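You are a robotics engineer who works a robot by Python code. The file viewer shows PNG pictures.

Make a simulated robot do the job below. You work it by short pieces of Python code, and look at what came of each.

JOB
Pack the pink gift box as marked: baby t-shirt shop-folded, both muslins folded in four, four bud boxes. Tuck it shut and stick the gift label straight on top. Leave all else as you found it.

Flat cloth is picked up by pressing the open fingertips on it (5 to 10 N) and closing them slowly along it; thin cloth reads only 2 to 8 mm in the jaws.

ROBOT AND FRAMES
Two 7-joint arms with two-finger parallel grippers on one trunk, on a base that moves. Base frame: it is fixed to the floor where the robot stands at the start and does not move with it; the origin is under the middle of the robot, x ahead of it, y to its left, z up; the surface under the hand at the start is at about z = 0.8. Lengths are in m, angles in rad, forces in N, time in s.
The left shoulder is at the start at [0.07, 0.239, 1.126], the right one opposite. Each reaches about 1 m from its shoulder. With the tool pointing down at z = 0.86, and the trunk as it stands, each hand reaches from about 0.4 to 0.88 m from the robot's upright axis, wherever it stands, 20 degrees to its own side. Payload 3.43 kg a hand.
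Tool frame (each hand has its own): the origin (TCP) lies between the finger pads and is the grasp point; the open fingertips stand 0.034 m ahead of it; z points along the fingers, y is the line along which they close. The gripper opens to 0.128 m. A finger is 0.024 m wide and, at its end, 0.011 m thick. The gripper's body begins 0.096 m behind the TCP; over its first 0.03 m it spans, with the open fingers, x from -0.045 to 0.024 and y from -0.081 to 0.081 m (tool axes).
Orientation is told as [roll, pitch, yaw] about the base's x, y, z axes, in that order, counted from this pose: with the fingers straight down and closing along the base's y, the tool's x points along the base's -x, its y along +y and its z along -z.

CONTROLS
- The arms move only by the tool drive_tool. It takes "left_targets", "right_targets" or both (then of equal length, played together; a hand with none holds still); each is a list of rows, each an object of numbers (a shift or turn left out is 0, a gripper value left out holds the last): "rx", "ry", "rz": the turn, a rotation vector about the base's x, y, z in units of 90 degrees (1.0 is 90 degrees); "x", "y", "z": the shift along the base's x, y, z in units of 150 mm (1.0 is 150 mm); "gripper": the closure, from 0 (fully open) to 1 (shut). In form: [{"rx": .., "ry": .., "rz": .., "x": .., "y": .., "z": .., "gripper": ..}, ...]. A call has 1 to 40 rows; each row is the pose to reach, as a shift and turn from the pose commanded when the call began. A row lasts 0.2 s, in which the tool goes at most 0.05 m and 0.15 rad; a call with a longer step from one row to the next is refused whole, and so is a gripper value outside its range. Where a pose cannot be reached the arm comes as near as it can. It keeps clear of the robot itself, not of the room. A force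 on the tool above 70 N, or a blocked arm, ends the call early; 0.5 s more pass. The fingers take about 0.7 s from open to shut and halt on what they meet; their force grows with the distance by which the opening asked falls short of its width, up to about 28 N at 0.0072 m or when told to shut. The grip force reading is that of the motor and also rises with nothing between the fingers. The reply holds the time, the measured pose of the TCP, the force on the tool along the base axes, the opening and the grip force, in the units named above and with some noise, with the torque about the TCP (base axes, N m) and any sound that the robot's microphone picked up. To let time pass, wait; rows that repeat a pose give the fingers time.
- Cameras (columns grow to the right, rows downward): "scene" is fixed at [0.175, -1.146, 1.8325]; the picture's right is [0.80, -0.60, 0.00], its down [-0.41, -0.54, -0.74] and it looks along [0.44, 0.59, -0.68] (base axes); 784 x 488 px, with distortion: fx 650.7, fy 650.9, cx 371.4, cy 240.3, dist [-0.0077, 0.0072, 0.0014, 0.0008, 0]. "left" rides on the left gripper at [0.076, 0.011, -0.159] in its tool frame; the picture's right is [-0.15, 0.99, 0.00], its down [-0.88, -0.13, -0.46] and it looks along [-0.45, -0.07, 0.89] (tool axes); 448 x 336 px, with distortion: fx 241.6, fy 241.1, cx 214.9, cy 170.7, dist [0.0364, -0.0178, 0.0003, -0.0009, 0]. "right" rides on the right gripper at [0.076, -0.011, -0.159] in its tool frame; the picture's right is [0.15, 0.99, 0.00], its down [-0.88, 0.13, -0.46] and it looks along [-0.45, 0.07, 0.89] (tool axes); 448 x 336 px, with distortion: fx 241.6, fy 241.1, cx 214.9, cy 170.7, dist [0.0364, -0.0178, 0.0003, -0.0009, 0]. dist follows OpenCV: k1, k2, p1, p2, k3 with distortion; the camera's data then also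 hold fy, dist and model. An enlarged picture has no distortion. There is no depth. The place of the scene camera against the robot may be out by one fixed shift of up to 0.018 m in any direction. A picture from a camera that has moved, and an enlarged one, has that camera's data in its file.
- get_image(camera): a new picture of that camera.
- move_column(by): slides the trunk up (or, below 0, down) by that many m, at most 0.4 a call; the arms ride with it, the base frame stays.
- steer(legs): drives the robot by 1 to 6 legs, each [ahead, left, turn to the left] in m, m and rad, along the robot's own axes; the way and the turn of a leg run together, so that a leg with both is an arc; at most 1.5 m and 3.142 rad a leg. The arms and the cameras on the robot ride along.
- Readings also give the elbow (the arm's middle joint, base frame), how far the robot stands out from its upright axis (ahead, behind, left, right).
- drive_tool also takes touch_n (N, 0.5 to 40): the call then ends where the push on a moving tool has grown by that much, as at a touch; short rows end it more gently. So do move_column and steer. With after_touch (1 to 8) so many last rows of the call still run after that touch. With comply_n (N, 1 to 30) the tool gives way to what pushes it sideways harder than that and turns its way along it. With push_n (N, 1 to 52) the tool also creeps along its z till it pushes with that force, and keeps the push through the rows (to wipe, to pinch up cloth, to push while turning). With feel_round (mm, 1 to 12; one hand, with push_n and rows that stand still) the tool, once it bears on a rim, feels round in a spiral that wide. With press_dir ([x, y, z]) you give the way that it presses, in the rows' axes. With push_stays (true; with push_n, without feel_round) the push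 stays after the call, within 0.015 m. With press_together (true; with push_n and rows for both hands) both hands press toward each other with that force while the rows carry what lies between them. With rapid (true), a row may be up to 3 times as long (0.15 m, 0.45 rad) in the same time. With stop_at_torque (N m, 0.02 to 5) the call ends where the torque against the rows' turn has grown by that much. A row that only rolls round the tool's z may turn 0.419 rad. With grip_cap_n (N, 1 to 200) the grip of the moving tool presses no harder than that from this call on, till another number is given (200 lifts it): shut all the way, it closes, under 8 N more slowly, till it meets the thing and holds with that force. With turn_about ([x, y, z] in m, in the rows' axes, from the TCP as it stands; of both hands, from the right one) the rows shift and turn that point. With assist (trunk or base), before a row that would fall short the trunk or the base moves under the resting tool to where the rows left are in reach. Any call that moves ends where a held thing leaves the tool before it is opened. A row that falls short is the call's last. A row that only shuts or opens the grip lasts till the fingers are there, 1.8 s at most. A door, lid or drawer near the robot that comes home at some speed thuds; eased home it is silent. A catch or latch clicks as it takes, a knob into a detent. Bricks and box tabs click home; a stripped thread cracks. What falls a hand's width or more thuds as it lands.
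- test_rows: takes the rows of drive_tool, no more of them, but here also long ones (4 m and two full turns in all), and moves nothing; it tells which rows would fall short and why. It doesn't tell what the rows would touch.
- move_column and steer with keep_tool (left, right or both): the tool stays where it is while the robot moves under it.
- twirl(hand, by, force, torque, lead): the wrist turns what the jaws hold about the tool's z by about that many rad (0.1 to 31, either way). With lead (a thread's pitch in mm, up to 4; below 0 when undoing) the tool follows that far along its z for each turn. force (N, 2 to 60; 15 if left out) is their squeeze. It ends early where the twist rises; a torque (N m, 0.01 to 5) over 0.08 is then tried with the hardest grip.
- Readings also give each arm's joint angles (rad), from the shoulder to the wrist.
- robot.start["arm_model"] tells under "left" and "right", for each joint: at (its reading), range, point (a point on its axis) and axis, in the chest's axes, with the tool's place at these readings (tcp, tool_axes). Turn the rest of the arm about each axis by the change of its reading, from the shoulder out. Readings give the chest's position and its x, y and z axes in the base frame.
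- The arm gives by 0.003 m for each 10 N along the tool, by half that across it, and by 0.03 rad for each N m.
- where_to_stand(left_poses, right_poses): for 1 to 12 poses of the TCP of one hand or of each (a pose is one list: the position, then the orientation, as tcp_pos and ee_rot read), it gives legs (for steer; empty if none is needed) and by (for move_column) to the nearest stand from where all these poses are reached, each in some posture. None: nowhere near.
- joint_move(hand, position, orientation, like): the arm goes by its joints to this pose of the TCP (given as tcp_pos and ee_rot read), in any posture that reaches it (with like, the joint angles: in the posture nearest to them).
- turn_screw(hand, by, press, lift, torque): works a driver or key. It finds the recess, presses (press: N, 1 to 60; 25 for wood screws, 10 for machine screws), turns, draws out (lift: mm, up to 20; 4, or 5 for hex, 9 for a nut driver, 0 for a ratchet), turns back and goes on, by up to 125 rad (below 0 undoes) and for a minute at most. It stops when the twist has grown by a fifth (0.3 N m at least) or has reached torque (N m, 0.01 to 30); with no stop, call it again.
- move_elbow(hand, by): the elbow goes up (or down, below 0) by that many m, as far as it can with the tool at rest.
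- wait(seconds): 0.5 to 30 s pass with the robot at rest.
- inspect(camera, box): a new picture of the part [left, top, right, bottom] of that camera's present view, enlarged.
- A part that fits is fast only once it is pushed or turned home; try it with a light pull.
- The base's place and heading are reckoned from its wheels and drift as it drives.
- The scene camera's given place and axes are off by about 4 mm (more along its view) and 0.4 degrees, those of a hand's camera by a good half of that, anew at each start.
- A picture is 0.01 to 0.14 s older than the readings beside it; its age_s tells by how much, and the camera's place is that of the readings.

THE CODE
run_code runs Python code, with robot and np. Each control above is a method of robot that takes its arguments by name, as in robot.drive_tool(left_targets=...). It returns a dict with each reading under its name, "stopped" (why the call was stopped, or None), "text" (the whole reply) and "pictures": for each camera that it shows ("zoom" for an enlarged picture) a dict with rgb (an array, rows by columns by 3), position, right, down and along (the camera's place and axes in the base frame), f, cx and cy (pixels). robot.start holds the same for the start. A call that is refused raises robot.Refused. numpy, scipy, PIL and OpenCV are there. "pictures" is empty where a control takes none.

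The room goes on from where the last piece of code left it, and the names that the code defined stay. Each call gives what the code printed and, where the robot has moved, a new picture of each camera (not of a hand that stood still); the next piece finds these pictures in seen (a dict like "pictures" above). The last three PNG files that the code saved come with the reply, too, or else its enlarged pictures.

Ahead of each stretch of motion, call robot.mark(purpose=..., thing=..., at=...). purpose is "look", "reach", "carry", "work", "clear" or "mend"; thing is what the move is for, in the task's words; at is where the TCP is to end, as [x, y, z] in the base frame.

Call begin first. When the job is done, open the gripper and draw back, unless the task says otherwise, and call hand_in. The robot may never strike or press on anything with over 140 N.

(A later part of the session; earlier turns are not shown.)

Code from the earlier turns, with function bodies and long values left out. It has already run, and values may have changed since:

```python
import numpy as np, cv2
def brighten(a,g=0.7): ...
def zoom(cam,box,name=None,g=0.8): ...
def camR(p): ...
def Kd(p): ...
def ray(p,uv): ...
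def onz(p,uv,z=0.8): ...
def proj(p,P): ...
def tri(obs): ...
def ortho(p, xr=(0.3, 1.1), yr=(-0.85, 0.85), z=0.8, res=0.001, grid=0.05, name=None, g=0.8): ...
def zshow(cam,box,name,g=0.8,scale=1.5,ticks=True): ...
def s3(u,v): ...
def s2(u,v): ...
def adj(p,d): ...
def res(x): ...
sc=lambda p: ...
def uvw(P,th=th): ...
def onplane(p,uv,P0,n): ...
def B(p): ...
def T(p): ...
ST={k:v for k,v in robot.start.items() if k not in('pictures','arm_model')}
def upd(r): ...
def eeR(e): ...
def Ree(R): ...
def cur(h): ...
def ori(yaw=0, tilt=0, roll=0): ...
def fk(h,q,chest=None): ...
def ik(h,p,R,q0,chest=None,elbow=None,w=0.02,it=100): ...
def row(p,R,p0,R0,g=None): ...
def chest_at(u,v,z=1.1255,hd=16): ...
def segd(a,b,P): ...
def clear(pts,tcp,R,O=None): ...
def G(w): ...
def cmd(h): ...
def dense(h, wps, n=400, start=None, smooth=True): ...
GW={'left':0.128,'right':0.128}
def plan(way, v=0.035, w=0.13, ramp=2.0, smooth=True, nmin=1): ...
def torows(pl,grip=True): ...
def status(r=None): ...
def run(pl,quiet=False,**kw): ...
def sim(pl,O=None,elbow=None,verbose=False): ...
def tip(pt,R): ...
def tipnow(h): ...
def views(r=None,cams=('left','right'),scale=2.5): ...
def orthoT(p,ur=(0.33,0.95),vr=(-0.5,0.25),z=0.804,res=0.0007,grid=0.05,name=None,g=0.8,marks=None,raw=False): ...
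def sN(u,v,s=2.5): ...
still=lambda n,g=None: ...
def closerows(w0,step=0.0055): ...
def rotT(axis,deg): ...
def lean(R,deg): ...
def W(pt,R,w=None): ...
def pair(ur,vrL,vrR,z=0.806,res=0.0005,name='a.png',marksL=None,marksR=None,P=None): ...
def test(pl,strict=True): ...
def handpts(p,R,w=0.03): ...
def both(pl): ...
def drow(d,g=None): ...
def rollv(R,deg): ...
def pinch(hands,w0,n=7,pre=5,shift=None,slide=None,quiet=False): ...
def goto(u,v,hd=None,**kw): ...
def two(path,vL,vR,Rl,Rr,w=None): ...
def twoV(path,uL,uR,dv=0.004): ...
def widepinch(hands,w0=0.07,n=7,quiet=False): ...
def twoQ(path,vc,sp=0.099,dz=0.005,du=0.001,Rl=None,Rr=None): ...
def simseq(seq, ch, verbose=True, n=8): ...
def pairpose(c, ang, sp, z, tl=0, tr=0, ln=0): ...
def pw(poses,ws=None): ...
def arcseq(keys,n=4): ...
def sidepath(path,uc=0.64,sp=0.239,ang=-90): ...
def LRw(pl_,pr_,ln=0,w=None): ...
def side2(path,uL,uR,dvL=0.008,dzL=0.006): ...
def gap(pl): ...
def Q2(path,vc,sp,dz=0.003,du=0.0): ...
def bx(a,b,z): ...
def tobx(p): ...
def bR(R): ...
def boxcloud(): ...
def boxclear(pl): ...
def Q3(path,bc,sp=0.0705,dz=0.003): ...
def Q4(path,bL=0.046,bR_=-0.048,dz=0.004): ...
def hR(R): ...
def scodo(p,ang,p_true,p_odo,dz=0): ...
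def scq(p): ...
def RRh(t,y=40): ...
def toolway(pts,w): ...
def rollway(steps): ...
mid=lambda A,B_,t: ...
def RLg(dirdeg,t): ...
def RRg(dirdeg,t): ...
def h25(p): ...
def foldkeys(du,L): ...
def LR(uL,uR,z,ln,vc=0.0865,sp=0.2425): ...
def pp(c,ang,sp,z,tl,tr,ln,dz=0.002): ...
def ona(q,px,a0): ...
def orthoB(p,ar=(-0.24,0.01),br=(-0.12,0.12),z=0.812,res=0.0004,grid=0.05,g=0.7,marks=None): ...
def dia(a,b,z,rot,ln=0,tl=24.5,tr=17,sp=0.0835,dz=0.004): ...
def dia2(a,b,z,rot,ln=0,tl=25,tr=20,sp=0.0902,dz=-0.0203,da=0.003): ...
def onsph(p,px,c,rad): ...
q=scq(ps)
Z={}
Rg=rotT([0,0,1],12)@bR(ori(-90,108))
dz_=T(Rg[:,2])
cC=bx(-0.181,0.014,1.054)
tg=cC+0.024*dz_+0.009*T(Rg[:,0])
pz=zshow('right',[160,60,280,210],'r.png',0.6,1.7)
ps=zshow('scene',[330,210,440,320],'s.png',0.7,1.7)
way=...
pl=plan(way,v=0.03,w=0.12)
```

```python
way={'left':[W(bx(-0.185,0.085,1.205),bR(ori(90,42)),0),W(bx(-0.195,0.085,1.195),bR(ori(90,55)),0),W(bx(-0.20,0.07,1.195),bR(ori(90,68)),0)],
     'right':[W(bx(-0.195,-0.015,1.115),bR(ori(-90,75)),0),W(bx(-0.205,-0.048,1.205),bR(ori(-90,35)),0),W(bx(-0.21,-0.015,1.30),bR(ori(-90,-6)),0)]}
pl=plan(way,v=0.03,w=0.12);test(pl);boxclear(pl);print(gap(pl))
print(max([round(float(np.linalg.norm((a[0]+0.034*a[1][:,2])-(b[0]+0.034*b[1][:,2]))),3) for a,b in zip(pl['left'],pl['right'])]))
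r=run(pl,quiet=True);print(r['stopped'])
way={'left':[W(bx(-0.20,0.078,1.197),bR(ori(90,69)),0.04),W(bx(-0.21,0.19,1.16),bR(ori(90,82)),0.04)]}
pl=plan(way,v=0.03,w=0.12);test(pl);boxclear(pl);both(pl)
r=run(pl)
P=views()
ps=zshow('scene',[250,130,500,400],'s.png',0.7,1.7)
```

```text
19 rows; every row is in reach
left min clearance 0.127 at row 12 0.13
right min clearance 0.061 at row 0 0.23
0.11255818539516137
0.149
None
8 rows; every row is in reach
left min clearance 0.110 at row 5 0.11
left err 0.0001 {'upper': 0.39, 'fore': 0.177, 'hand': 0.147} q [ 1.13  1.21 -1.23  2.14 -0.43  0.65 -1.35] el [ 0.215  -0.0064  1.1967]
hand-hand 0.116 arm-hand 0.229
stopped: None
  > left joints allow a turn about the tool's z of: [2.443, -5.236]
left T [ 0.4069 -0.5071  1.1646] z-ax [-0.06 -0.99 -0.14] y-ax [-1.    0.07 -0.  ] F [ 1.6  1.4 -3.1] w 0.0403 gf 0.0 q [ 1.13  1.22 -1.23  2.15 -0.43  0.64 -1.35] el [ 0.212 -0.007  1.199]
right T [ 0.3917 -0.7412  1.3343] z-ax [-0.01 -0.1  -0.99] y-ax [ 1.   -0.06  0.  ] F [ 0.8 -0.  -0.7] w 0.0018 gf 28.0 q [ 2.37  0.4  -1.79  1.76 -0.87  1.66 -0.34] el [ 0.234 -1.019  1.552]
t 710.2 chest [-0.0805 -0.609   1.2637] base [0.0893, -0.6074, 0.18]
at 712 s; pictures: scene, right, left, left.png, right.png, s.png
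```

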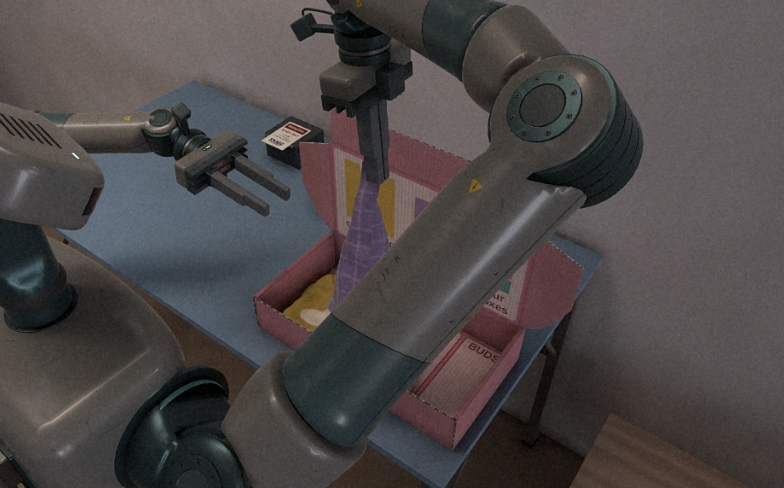

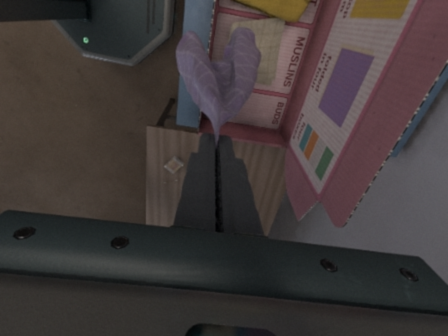

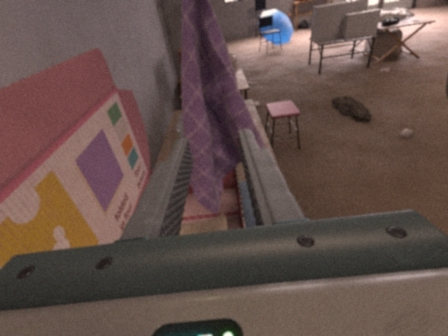

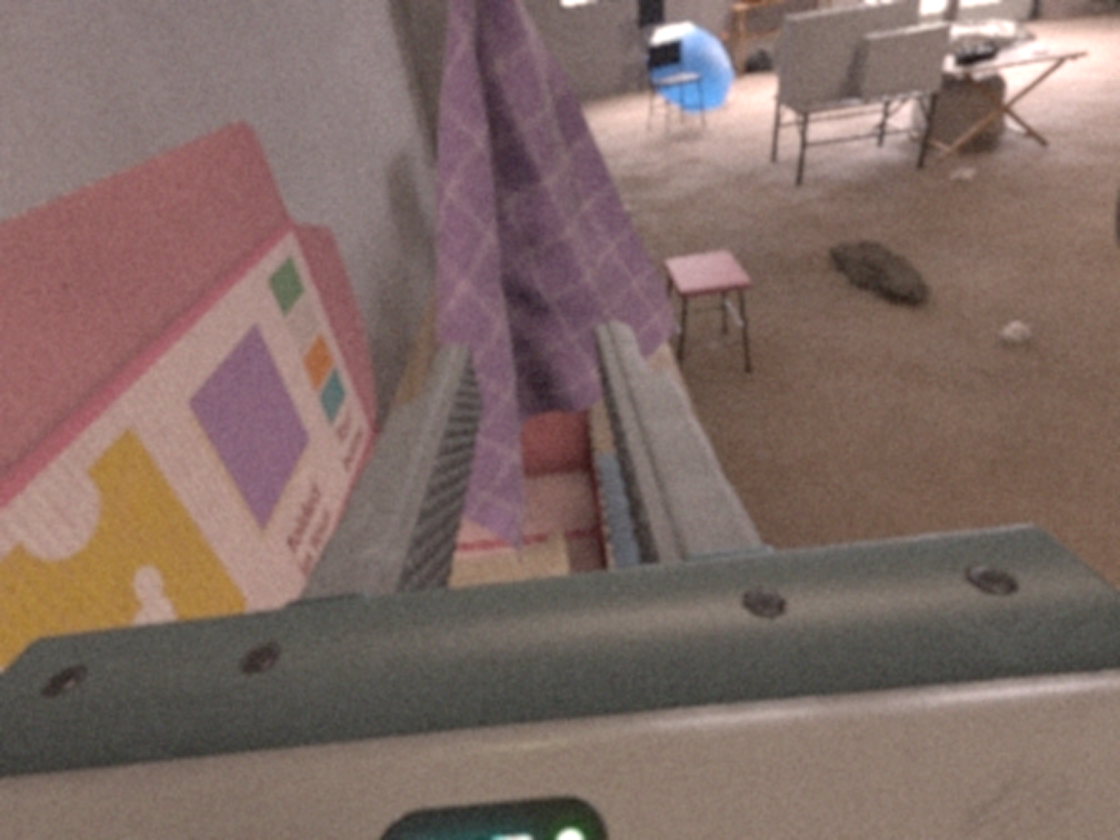

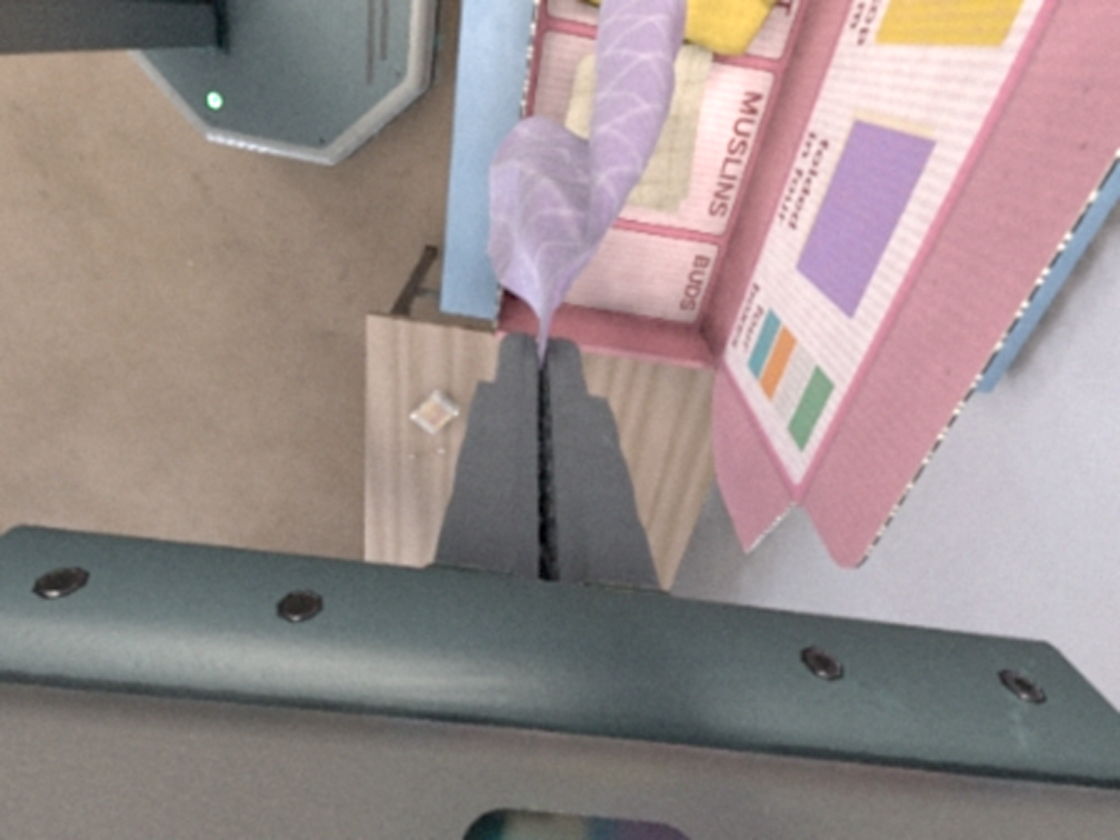

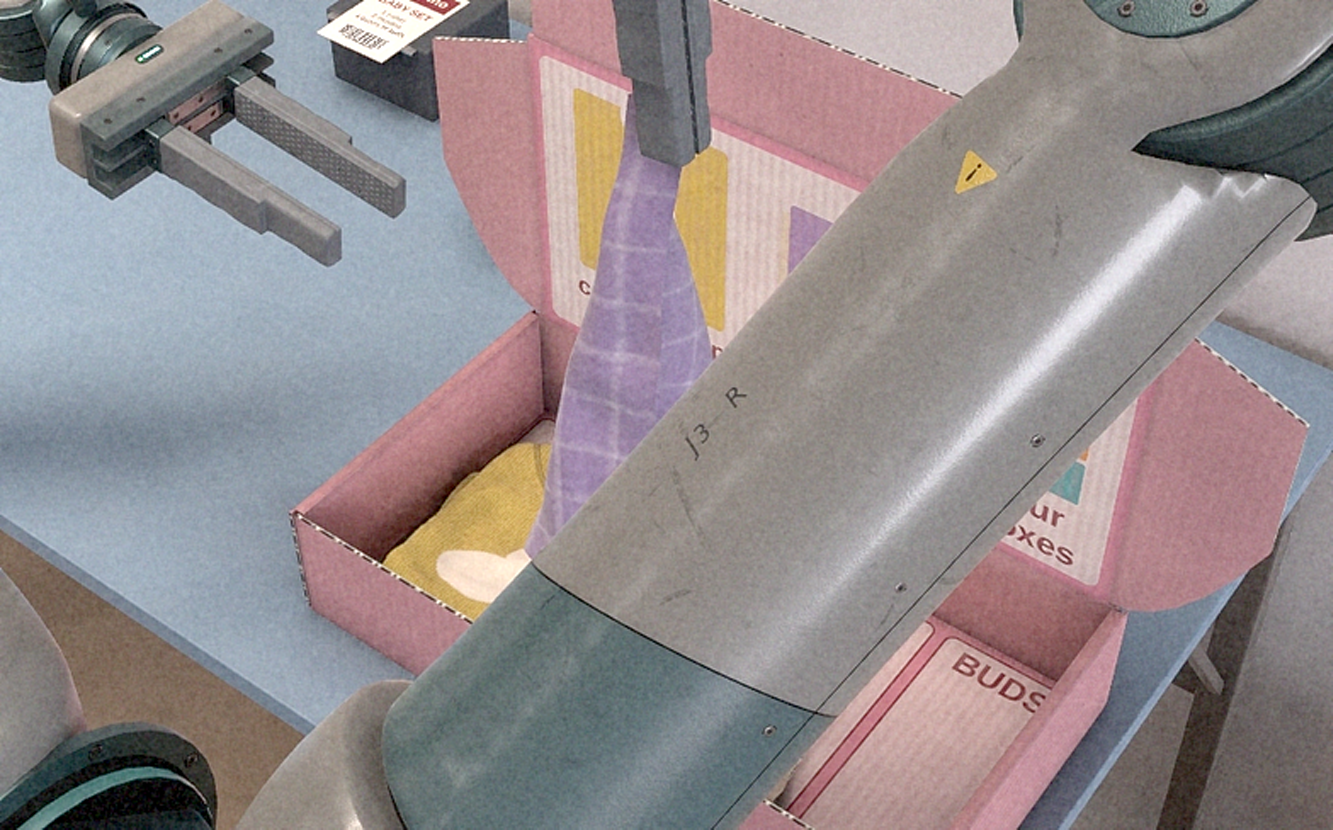

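```python
robot.mark(purpose='mend',thing='purple muslin',at=list(map(float,B([0.48,-0.08,1.33]))))
r=goto(0.005,0.042,12.1)
r=upd(robot.wait(seconds=1.5))
P=views()
ps=zshow('scene',[20,0,260,230],'s.png',0.8,1.7)
```

```text
stopped: None
left T [0.4939 0.1545 1.1646] z-ax [-0.05 -0.99 -0.14] y-ax [-1.    0.05 -0.  ] F [ 1.9  1.5 -3.4] w 0.0403 gf 0.1 q [ 1.13  1.22 -1.23  2.16 -0.43  0.64 -1.35] el [0.295 0.654 1.199]
right T [ 0.4811 -0.0801  1.3338] z-ax [-0.01 -0.1  -0.99] y-ax [ 1.   -0.05 -0.  ] F [ 0.7 -0.1 -0.2] w 0.0018 gf 27.9 q [ 2.37  0.4  -1.8   1.76 -0.87  1.66 -0.34] el [ 0.326 -0.36   1.552]
t 716.3 chest [0.0076 0.0476 1.2637] base [-0.0057, 0.0494, 0.187]
at 719 s; pictures: scene, right, left, left.png, right.png, s.png
```

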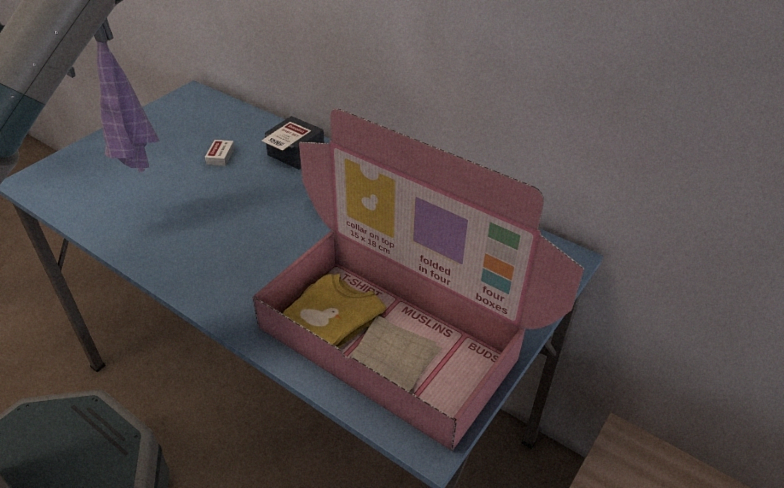

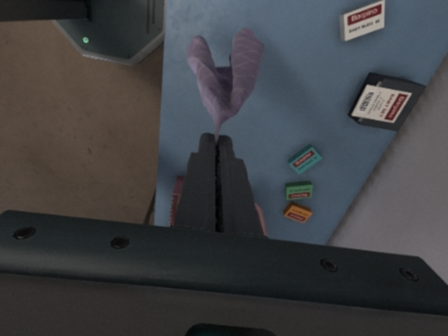

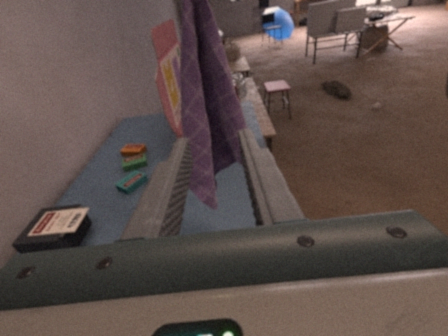

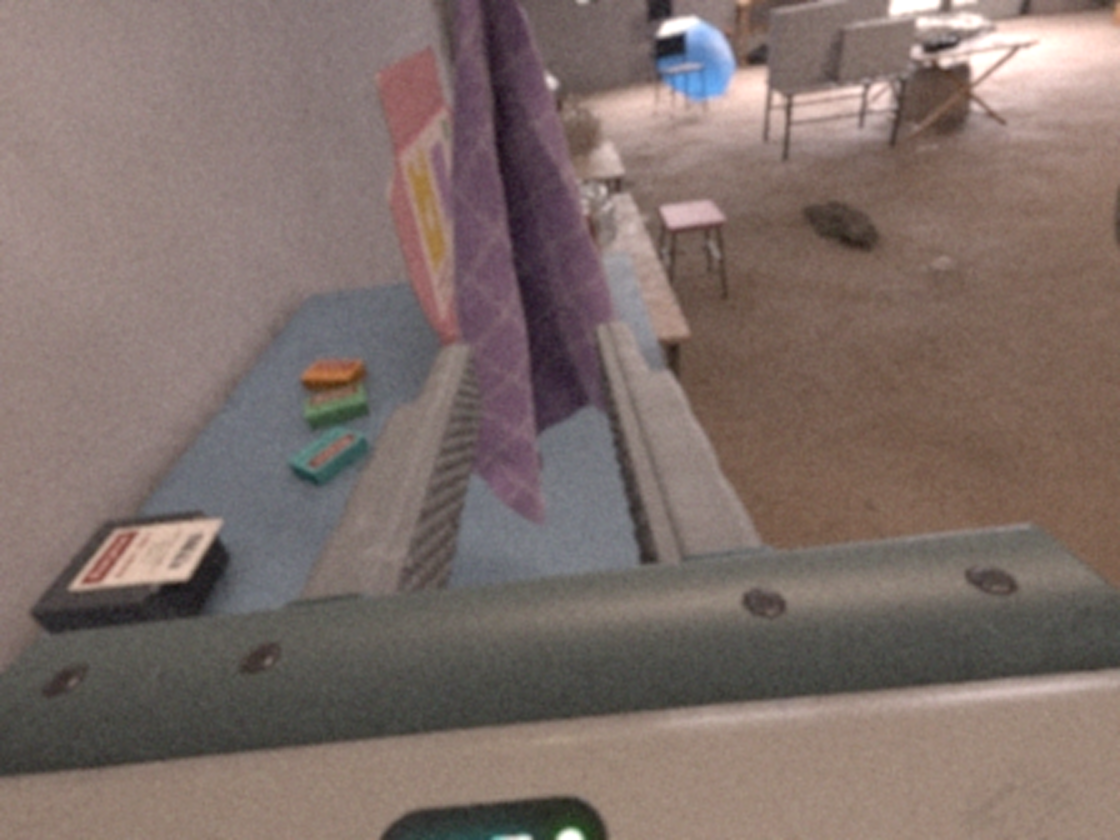

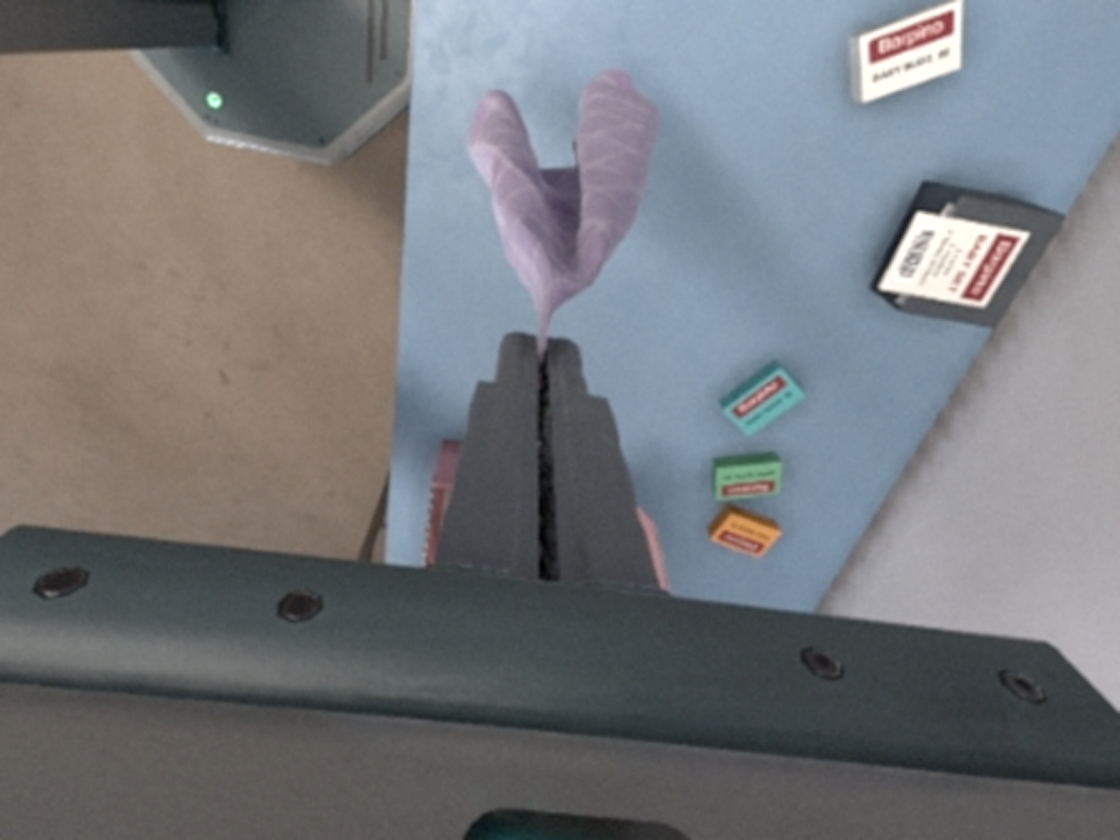

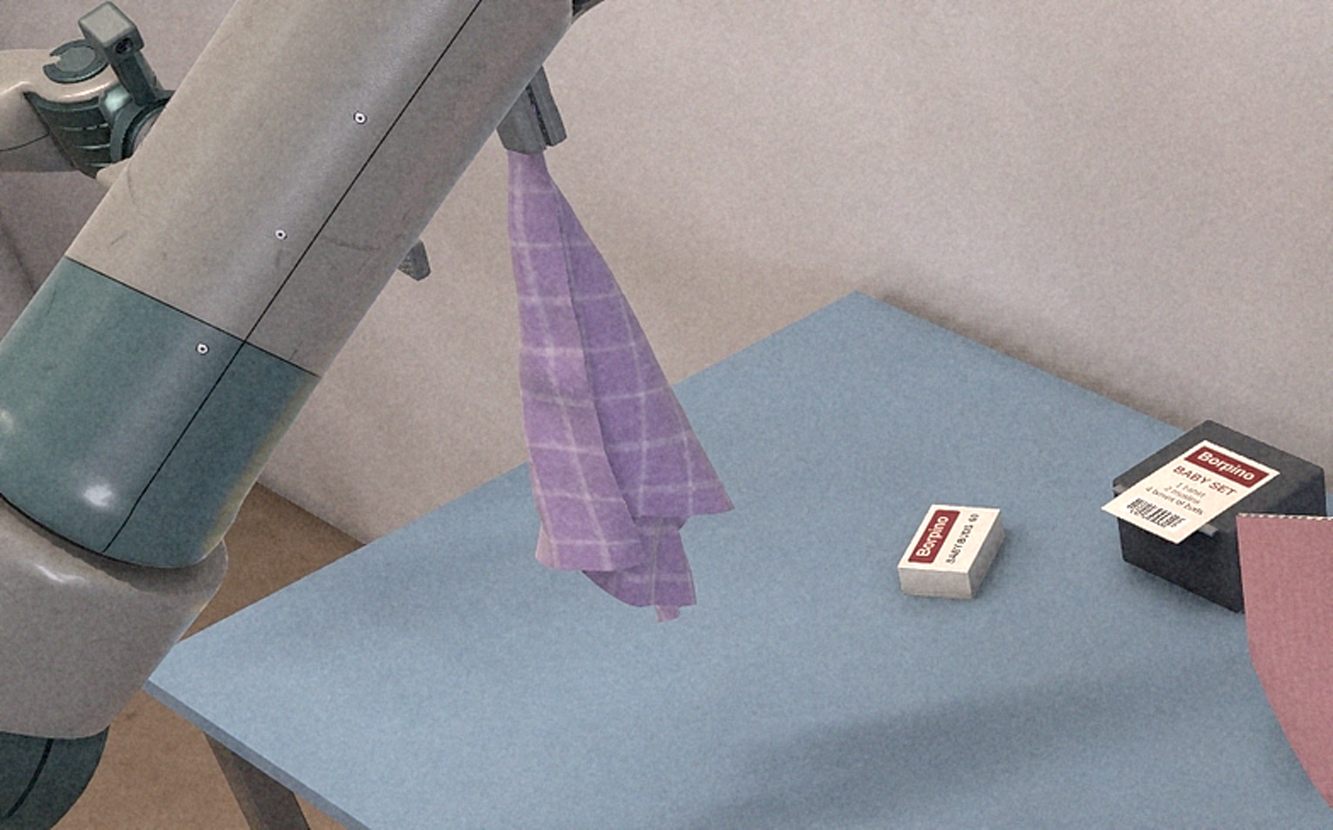

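```python
pz=zshow('right',[170,10,280,150],'r.png',0.7,1.7)
ps2=zshow('scene',[85,25,145,95],'s2.png',0.8,1.7)
# tie: white bud box top corners and teal box
wt=[(933,505),(1000,508),(970,573),(899,568)];wr=[(858,37),(961,2),(961,68),(862,101)]
A_=np.array([T(onz(sc(ps),p_,0.83))[:2] for p_ in wt]);B_=np.array([T(onz(P['right'],h25(p_),0.83))[:2] for p_ in wr]);print(A_,B_,A_.mean(0),B_.mean(0))
for p_ in [(413,0),(386,555)]: print(T(onz(P['right'],h25(p_),0.80)))
for nm,p_ in [('teal',(764,397)),('green',(747,480)),('orange',(746,534))]: print(nm,T(onz(P['right'],h25(p_),0.83)))
```

```text
[[0.8137 0.1291]
 [0.842  0.0845]
 [0.7675 0.0392]
 [0.7401 0.0866]] [[ 0.75    0.0339]
 [ 0.8288  0.0666]
 [ 0.8518  0.0191]
 [ 0.7729 -0.0145]] [0.7908 0.0848] [0.8009 0.0263]
[0.3473 0.0254 0.8   ]
[ 0.2904 -0.6908  0.8   ]
teal [ 0.7776 -0.3369  0.83  ]
green [ 0.7929 -0.4658  0.83  ]
orange [ 0.8185 -0.5618  0.83  ]
at 721 s; pictures: r.png, s2.png
```

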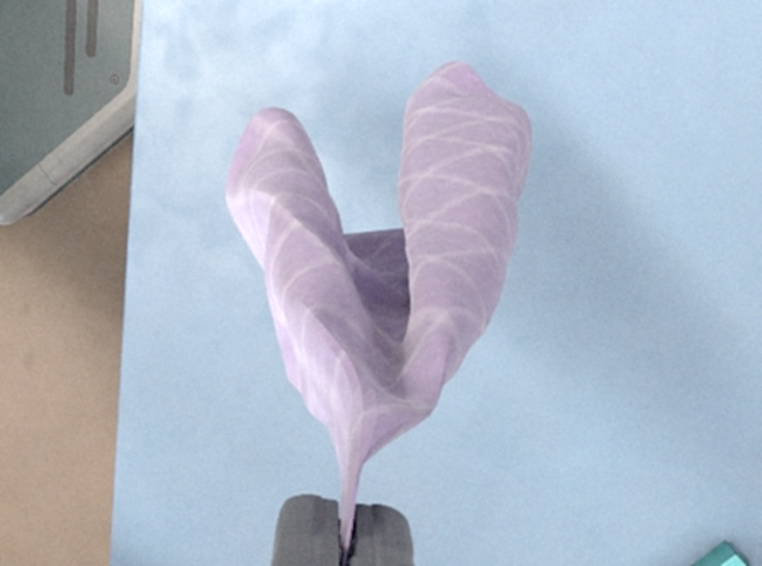

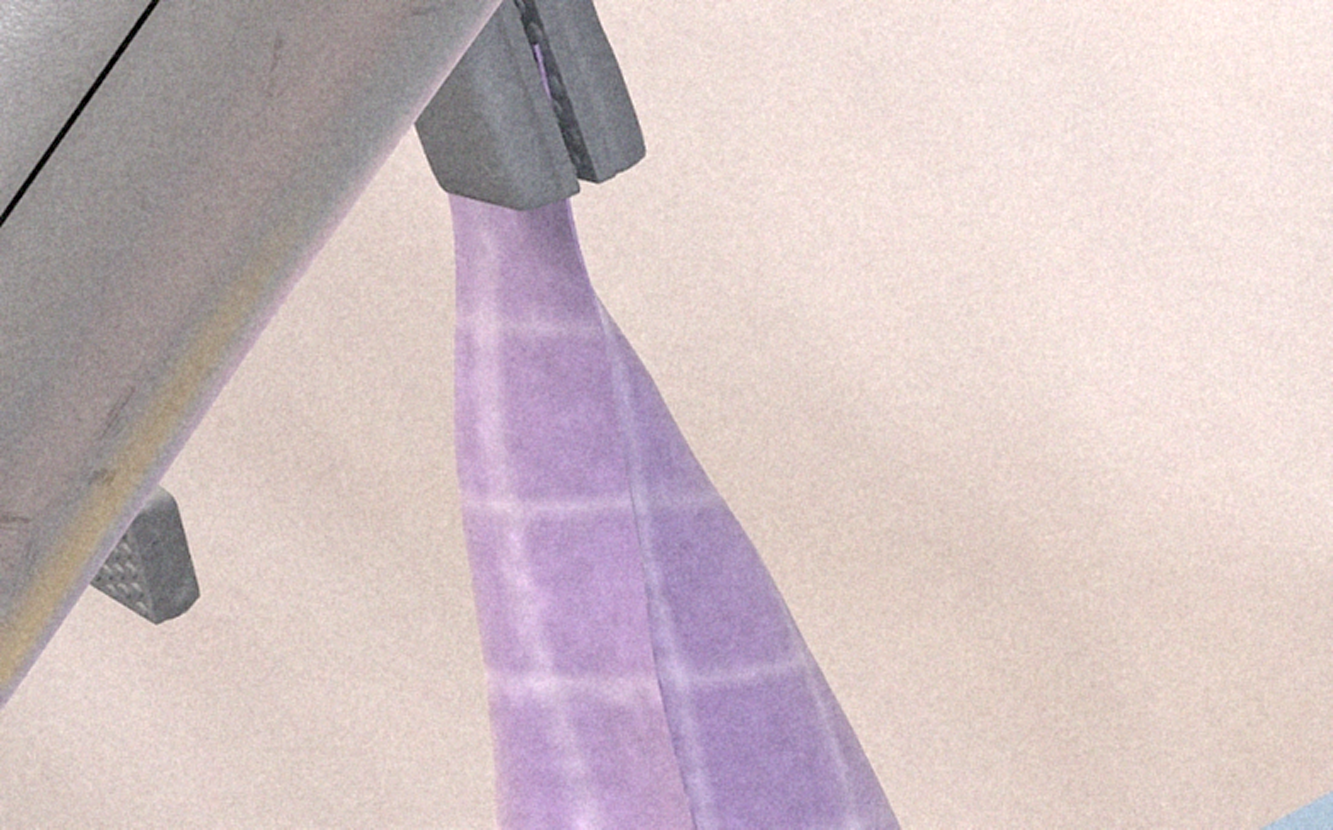

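```python
ODO=(-4.55,(0.7908,0.0848),(0.8009,0.0263));SOFF=np.array([0.,0.])
q=scq(ps2);p,R=cur('right')
for s in (-1,1):
    for x in (-0.012,0.012): print(s,x,proj(q,p+R@np.array([x,s*0.01,0.034])).round(0))
p,R=cur('left')
for s in (-1,1):
    for x in (-0.012,0.012): print('L',s,x,proj(q,p+R@np.array([x,s*0.029,0.034])).round(0))
print(q['f'])
```

```text
-1 -0.012 [570. 219.]
-1 0.012 [478. 194.]
1 -0.012 [674. 173.]
1 0.012 [582. 149.]
L -1 -0.012 [226. 613.]
L -1 0.012 [197. 501.]
L 1 -0.012 [-46. 740.]
L 1 0.012 [-79. 626.]
7667.17
at 721 s; pictures: none, as the robot has not moved
```

```python
SOFF=np.array([-0.0044,-0.0016]);q=scq(ps);tr0=tipnow('right');print(tr0)
def onsphT(p,px,c,rad):
    o=T(np.array(p['position']));d=T(ray(p,px)[0]);b_=d@(o-c);disc=b_**2-((o-c)@(o-c)-rad**2)
    return [(o+d*(-b_+s*np.sqrt(max(disc,0)))).round(3) for s in (-1,1)],disc
for nm,px in [('far',(735,511)),('near',(648,563)),('farbend',(686,516)),('nearbend',(537,555))]:
    for rad in (0.23,0.25,0.27): 
        L_,disc=onsphT(q,px,tr0,rad);print(nm,rad,L_[1],'right px',proj(pz,B(L_[1])).round(0),'left px',(proj(P['left'],B(L_[1]))*2.5).round(0))
```

```text
[ 0.4809 -0.083   1.3   ]
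far 0.23 [ 0.504 -0.137  1.078] right px [391. 432.] left px [512. 300.]
far 0.25 [ 0.525 -0.108  1.055] right px [446. 353.] left px [492. 348.]
far 0.27 [ 0.542 -0.085  1.037] right px [489. 293.] left px [474. 387.]
near 0.23 [ 0.437 -0.139  1.081] right px [234. 424.] left px [597. 281.]
near 0.25 [ 0.463 -0.1    1.051] right px [305. 318.] left px [575. 344.]
near 0.27 [ 0.481 -0.073  1.03 ] right px [353. 246.] left px [558. 390.]
farbend 0.23 [ 0.49  -0.109  1.072] right px [366. 359.] left px [534. 319.]
farbend 0.25 [ 0.509 -0.083  1.052] right px [417. 288.] left px [515. 364.]
farbend 0.27 [ 0.525 -0.06   1.035] right px [459. 227.] left px [498. 404.]
nearbend 0.23 [ 0.408 -0.081  1.082] right px [165. 275.] left px [652. 303.]
nearbend 0.25 [ 0.428 -0.048  1.058] right px [226. 180.] left px [635. 361.]
nearbend 0.27 [ 0.443 -0.023  1.04 ] right px [270. 108.] left px [622. 407.]
at 721 s; pictures: none, as the robot has not moved
```

```python
R0=cur('right')[1]
tr1=np.array([0.49,0.02,1.215])
for yw in (165,155,145):
    rel=np.array([0.044,-0.025,-0.245]);a=np.radians(yw);Rz=np.array([[np.cos(a),-np.sin(a),0],[np.sin(a),np.cos(a),0],[0,0,1]])
    cn=tr1+Rz@rel;hd=-97-3+yw-180;d=np.array([np.cos(np.radians(hd)),np.sin(np.radians(hd)),0]);pre=cn-0.075*d+[0,0,0.012]
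    wayR=[W(tr0+(tr1-tr0)*f,rotT([0,0,1],yw*f)@R0) for f in (1/3,2/3,1)]
    tl0=tipnow('left')
    wayL=[W(tl0+(pre-tl0)*f+[0,o_,0],RLg(-93+(hd+93)*k,82+3*k),0.04) for f,k,o_ in ((0.33,1/3,0.03),(0.66,2/3,0.04),(1,1,0))]
    pl=plan({'left':wayL,'right':wayR},v=0.03,w=0.13);print(yw,hd,cn,pre);test(pl,False);print(gap(pl))
```

```text
165 -115 [0.454  0.0555 0.97  ] [0.4857 0.1235 0.982 ]
25 rows; every row is in reach
0.23075127223453495
155 -125 [0.4607 0.0613 0.97  ] [0.5037 0.1227 0.982 ]
23 rows; every row is in reach
0.23076593720794986
145 -135 [0.4683 0.0657 0.97  ] [0.5213 0.1187 0.982 ]
22 rows; every row is in reach
0.23074018734874796
at 721 s; pictures: scene
```

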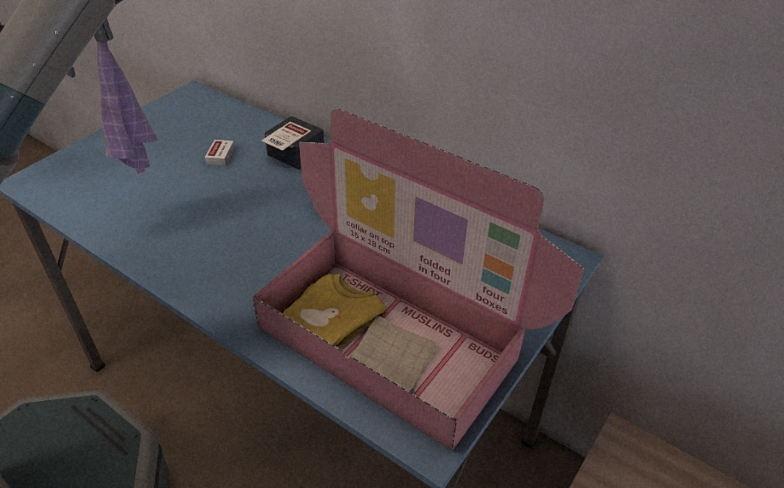

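```python
yw=165
a=np.radians(yw);Rz=np.array([[np.cos(a),-np.sin(a),0],[np.sin(a),np.cos(a),0],[0,0,1]])
cn=tr1+Rz@rel;hd=-113;d=np.array([np.cos(np.radians(hd)),np.sin(np.radians(hd)),0]);pre=cn-0.08*d+[0,0,0.012]
wayR=[W(tr0+(tr1-tr0)*f,rotT([0,0,1],yw*f)@R0) for f in (1/3,2/3,1)]
wayL=[W(tl0+(pre-tl0)*f+[0,o_,0],RLg(-93+(hd+93)*k,82+3*k),0.036) for f,k,o_ in ((0.33,1/3,0.04),(0.66,2/3,0.05),(1,1,0))]
pl=plan({'left':wayL,'right':wayR},v=0.03,w=0.13);test(pl);both(pl)
robot.mark(purpose='mend',thing='purple muslin',at=list(map(float,B(pre))))
r=run(pl)
r=upd(robot.wait(seconds=1.5))
pl_=zshow('left',[130,30,310,210],'l.png',0.7,1.7)
pz=zshow('right',[170,10,280,150],'r.png',0.7,1.7)
ps=zshow('scene',[40,40,200,220],'s.png',0.8,1.7)
```

```text
25 rows; every row is in reach
left err 0.0001 {'upper': 0.801, 'fore': 0.738, 'hand': 0.616} q [ 0.9   0.95 -1.29  1.67 -0.4   1.16 -1.79] el [0.344  0.5893 1.0979]
right err 0.0001 {'upper': 0.236, 'fore': 0.256, 'hand': 0.423} q [ 1.87  0.31 -1.33  1.85 -1.22  1.7  -2.87] el [ 0.4373 -0.3298  1.3971]
hand-hand 0.230 arm-hand 0.366
stopped: None
  > left joints allow a turn about the tool's z of: [1.92, -5.411]
  > right joints allow a turn about the tool's z of: [6.283, -0.175]
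left T [0.4981 0.1604 0.9853] z-ax [-0.39 -0.92 -0.09] y-ax [-0.92  0.39 -0.  ] F [ 2.2  1.6 -2.9] w 0.0373 gf 0.0 q [ 0.89  0.96 -1.28  1.69 -0.41  1.15 -1.79] el [0.341 0.59  1.1  ]
right T [0.4887 0.0158 1.2487] z-ax [ 0.03  0.09 -1.  ] y-ax [-0.95  0.31 -0.  ] F [1.4 0.  0.4] w 0.0018 gf 28.2 q [ 1.88  0.3  -1.33  1.86 -1.22  1.7  -2.86] el [ 0.437 -0.332  1.399]
t 726.6 chest [0.0083 0.048  1.2639] base [-0.0057, 0.0494, 0.187]
at 728 s; pictures: scene, right, left, l.png, r.png, s.png
```

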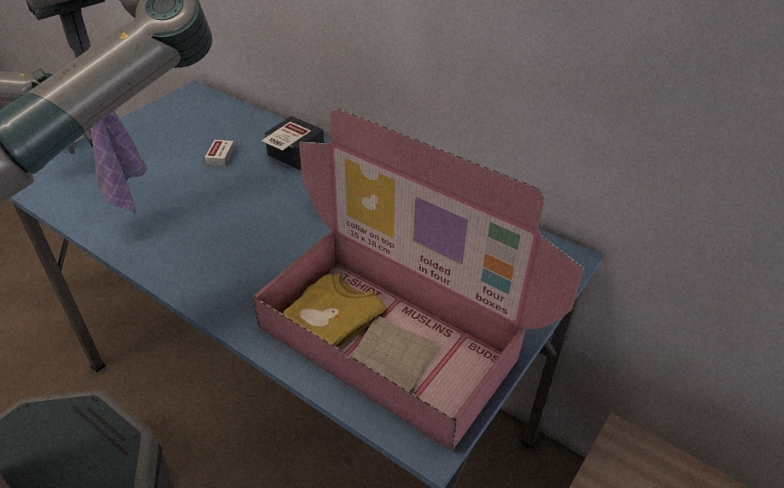

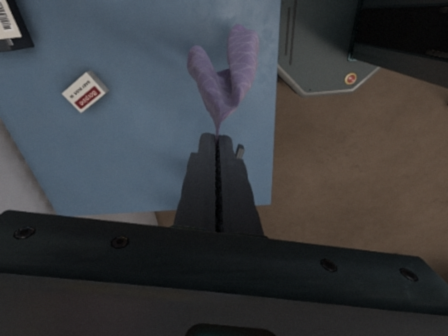

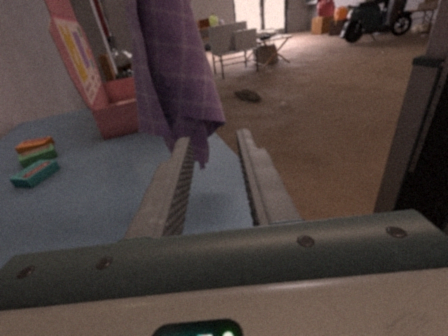

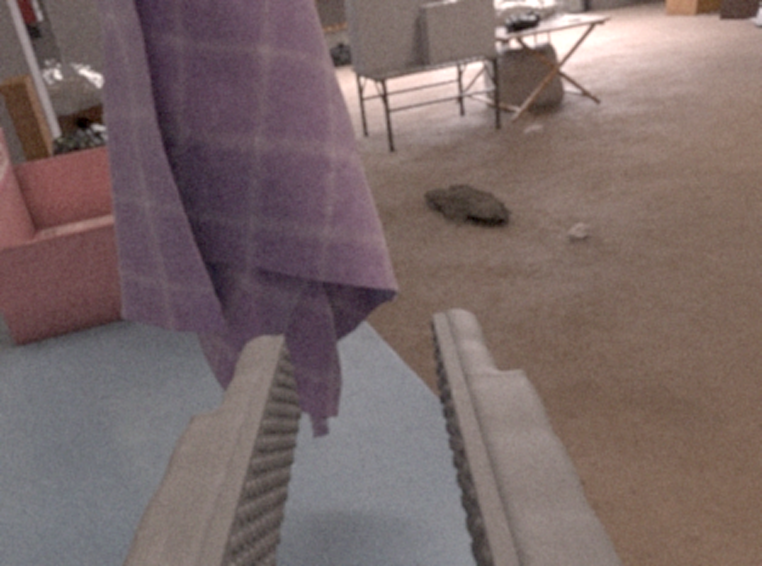

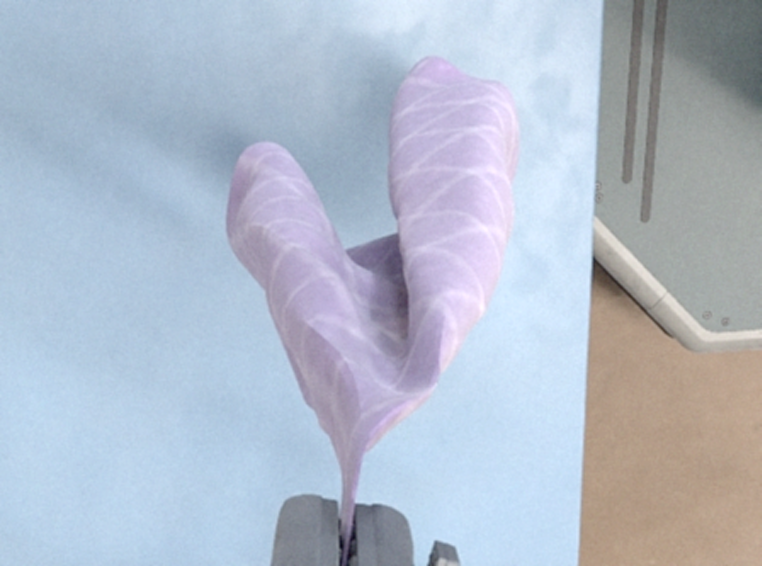

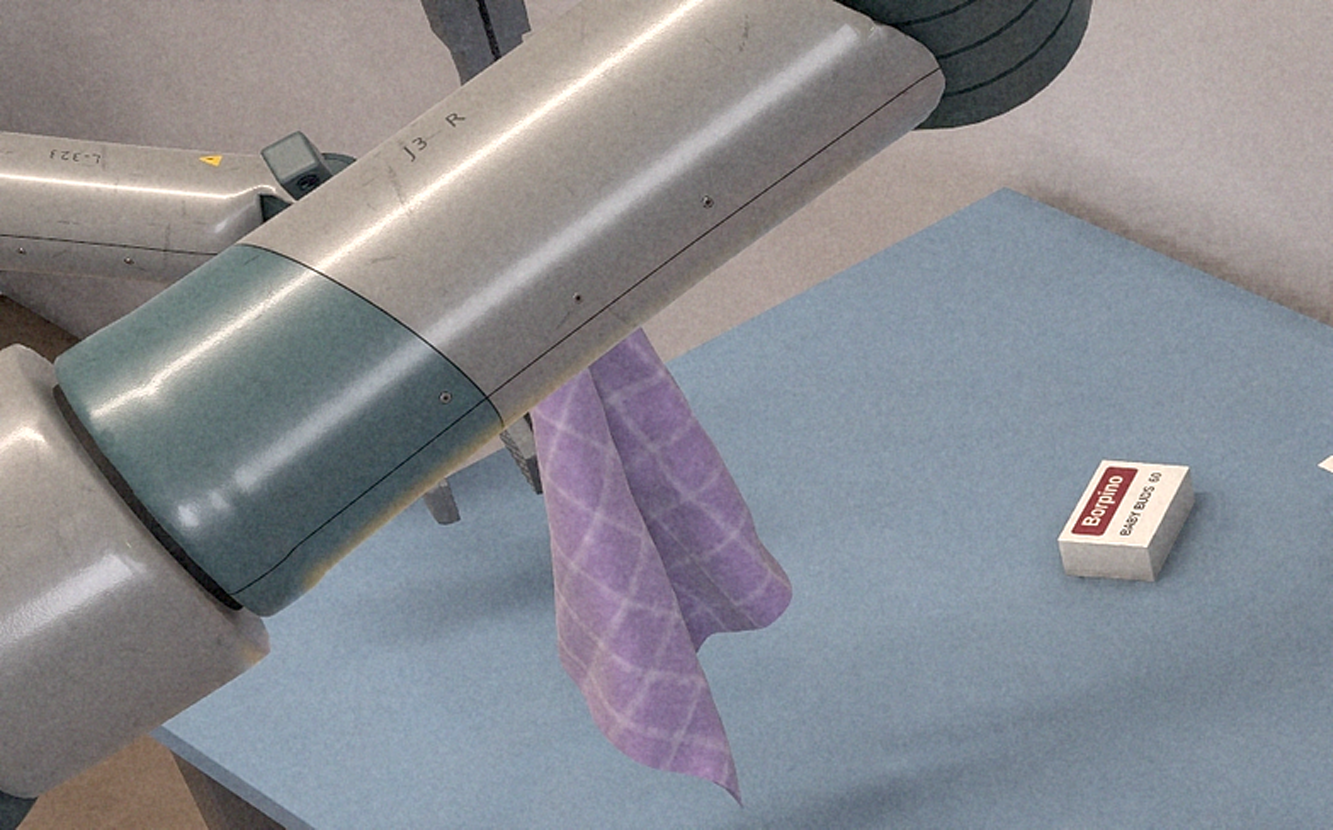

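```python
import inspect as _i
status()
```

```text
left T [0.4981 0.1605 0.9853] z-ax [-0.39 -0.92 -0.09] y-ax [-0.92  0.39 -0.  ] F [ 2.1  1.8 -2.6] w 0.0373 gf 0.0 q [ 0.89  0.96 -1.28  1.69 -0.41  1.15 -1.79] el [0.341 0.59  1.1  ]
right T [0.4886 0.0158 1.2487] z-ax [ 0.03  0.09 -1.  ] y-ax [-0.95  0.31 -0.  ] F [1.7 0.  0.6] w 0.0018 gf 28.2 q [ 1.88  0.3  -1.33  1.86 -1.22  1.7  -2.86] el [ 0.438 -0.331  1.399]
t 728.2 chest [0.0083 0.048  1.2639] base [-0.0057, 0.0493, 0.187]
at 728 s; pictures: none, as the robot has not moved
```

```python
pl_=robot.get_image(camera='left')['pictures']['left']
from PIL import Image
Image.fromarray(pl_['rgb']).resize((1120,840),Image.LANCZOS).save('l.png')
pr_=robot.get_image(camera='right')['pictures']['right']
Image.fromarray(pr_['rgb']).resize((1120,840),Image.LANCZOS).save('r.png')
ps=robot.get_image(camera='scene')['pictures']['scene']
Image.fromarray(ps['rgb']).resize((1176,732),Image.LANCZOS).save('s.png')
print(pl_['position'],T(pl_['position']),pl_['along'],pl_['right'],pl_['down'])
print(tipnow('left'),tipnow('right'))
```

```text
[0.4419 0.4439 1.0758] [0.5471 0.3049 1.0758] [-0.0375 -0.8482 -0.5284] [-0.9803  0.1338 -0.1451] [ 0.1938  0.5125 -0.8365]
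[0.4849 0.1293 0.9823] [0.4897 0.019  1.2149]
at 728 s; pictures: l.png, r.png, s.png
```

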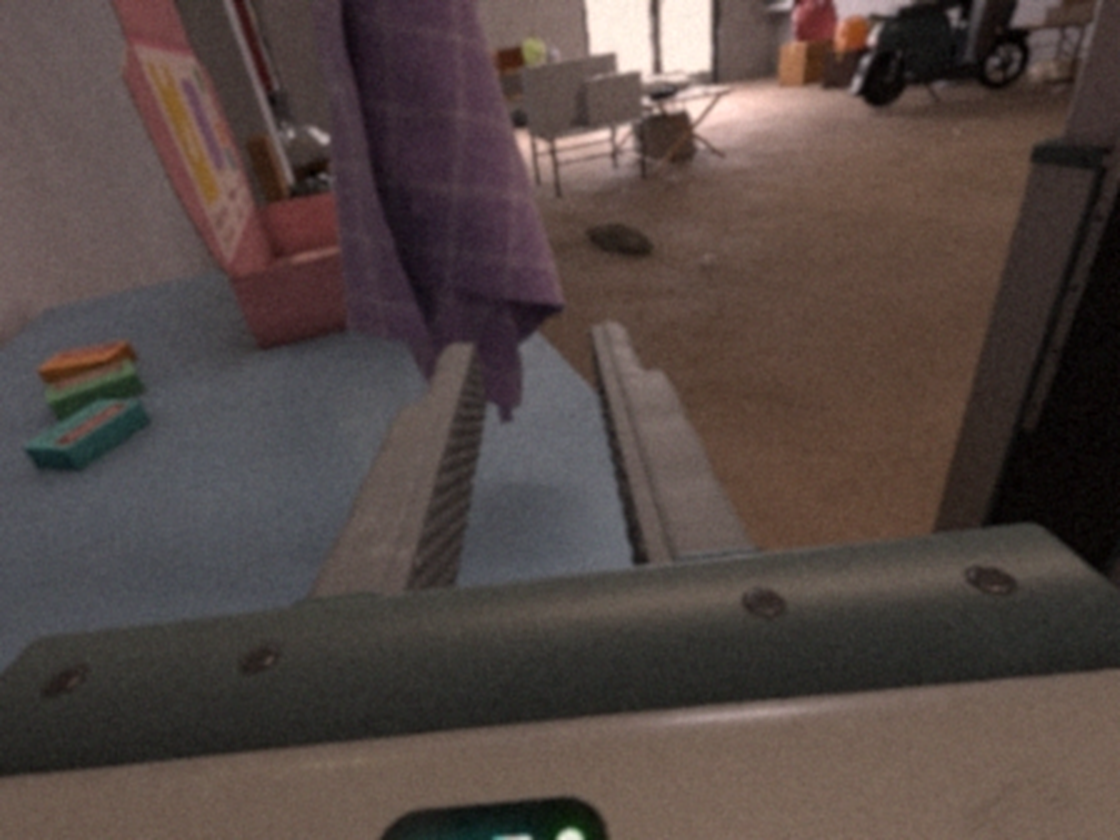

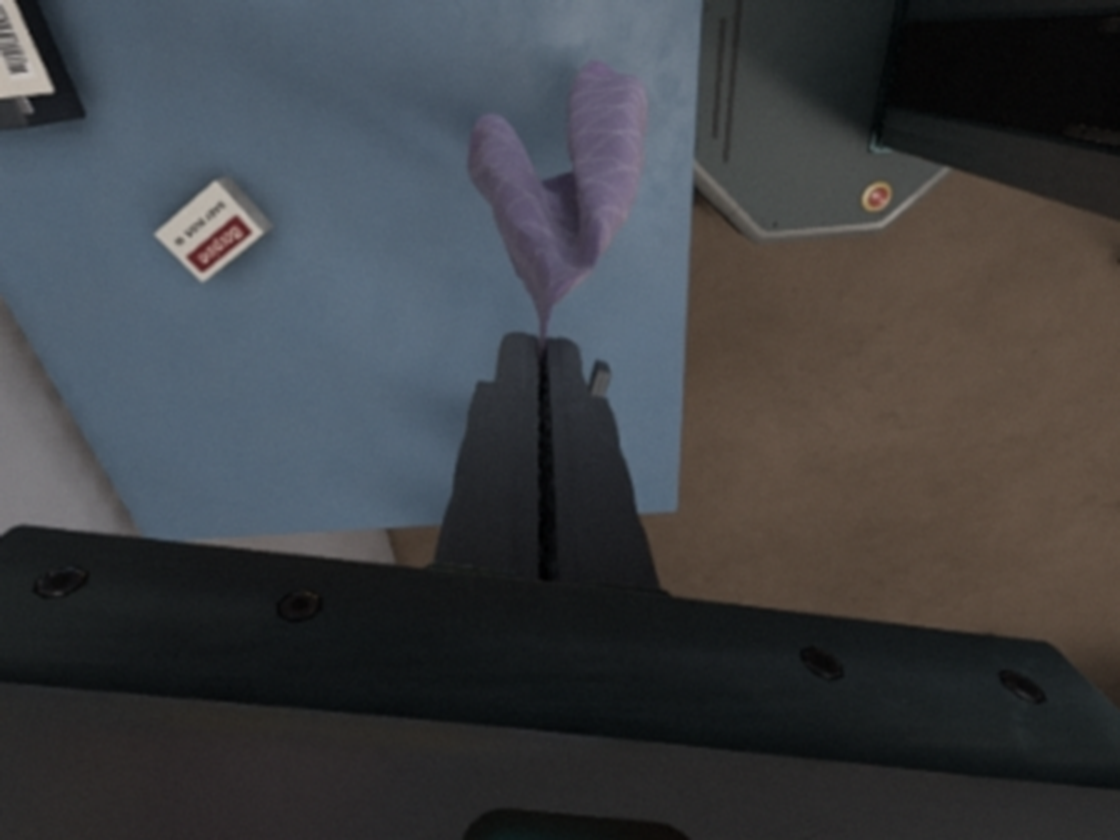

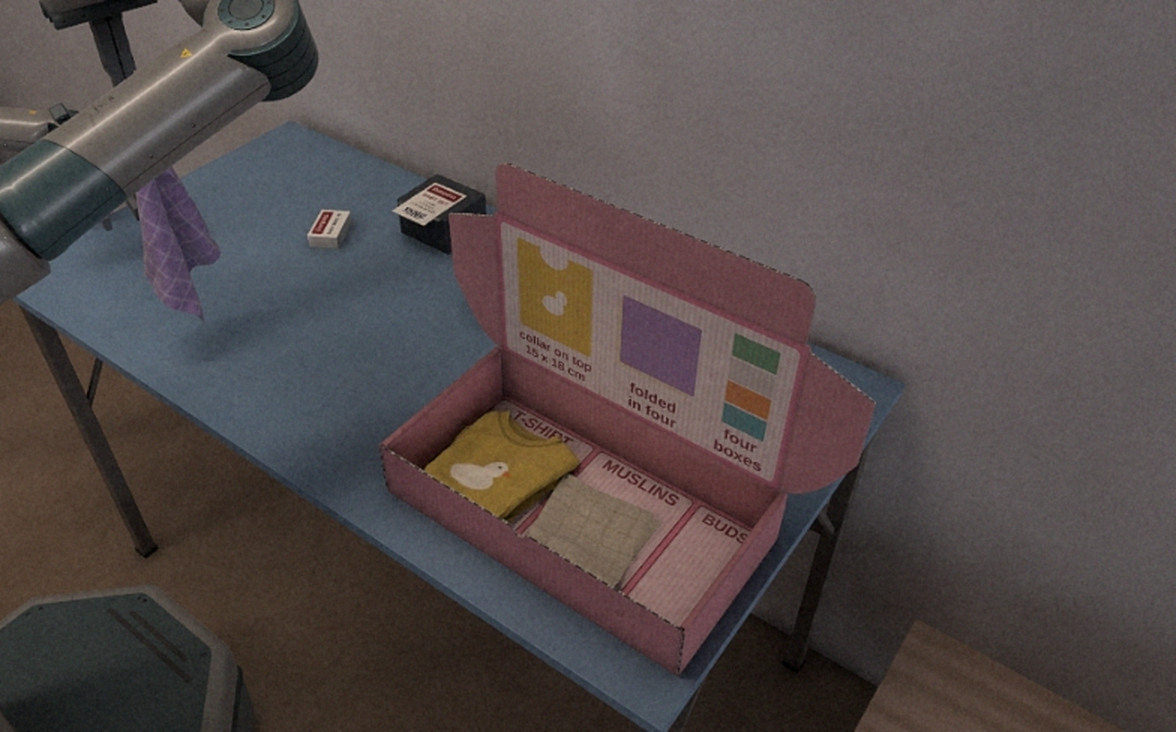

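```python
zl=zshow('left',[110,60,260,180],'zl.png',g=0.6,scale=2.2)
zr=zshow('right',[170,10,290,150],'zr.png',g=0.7,scale=2.2)
zs=zshow('scene',[70,95,170,225],'zs.png',g=0.6,scale=1.5)
print(type(zl), zl['rgb'].shape, zr['rgb'].shape, zs['rgb'].shape)
```

```text
<class 'dict'> (733, 986, 3) (733, 986, 3) (732, 1176, 3)
at 728 s; pictures: zl.png, zr.png, zs.png
```

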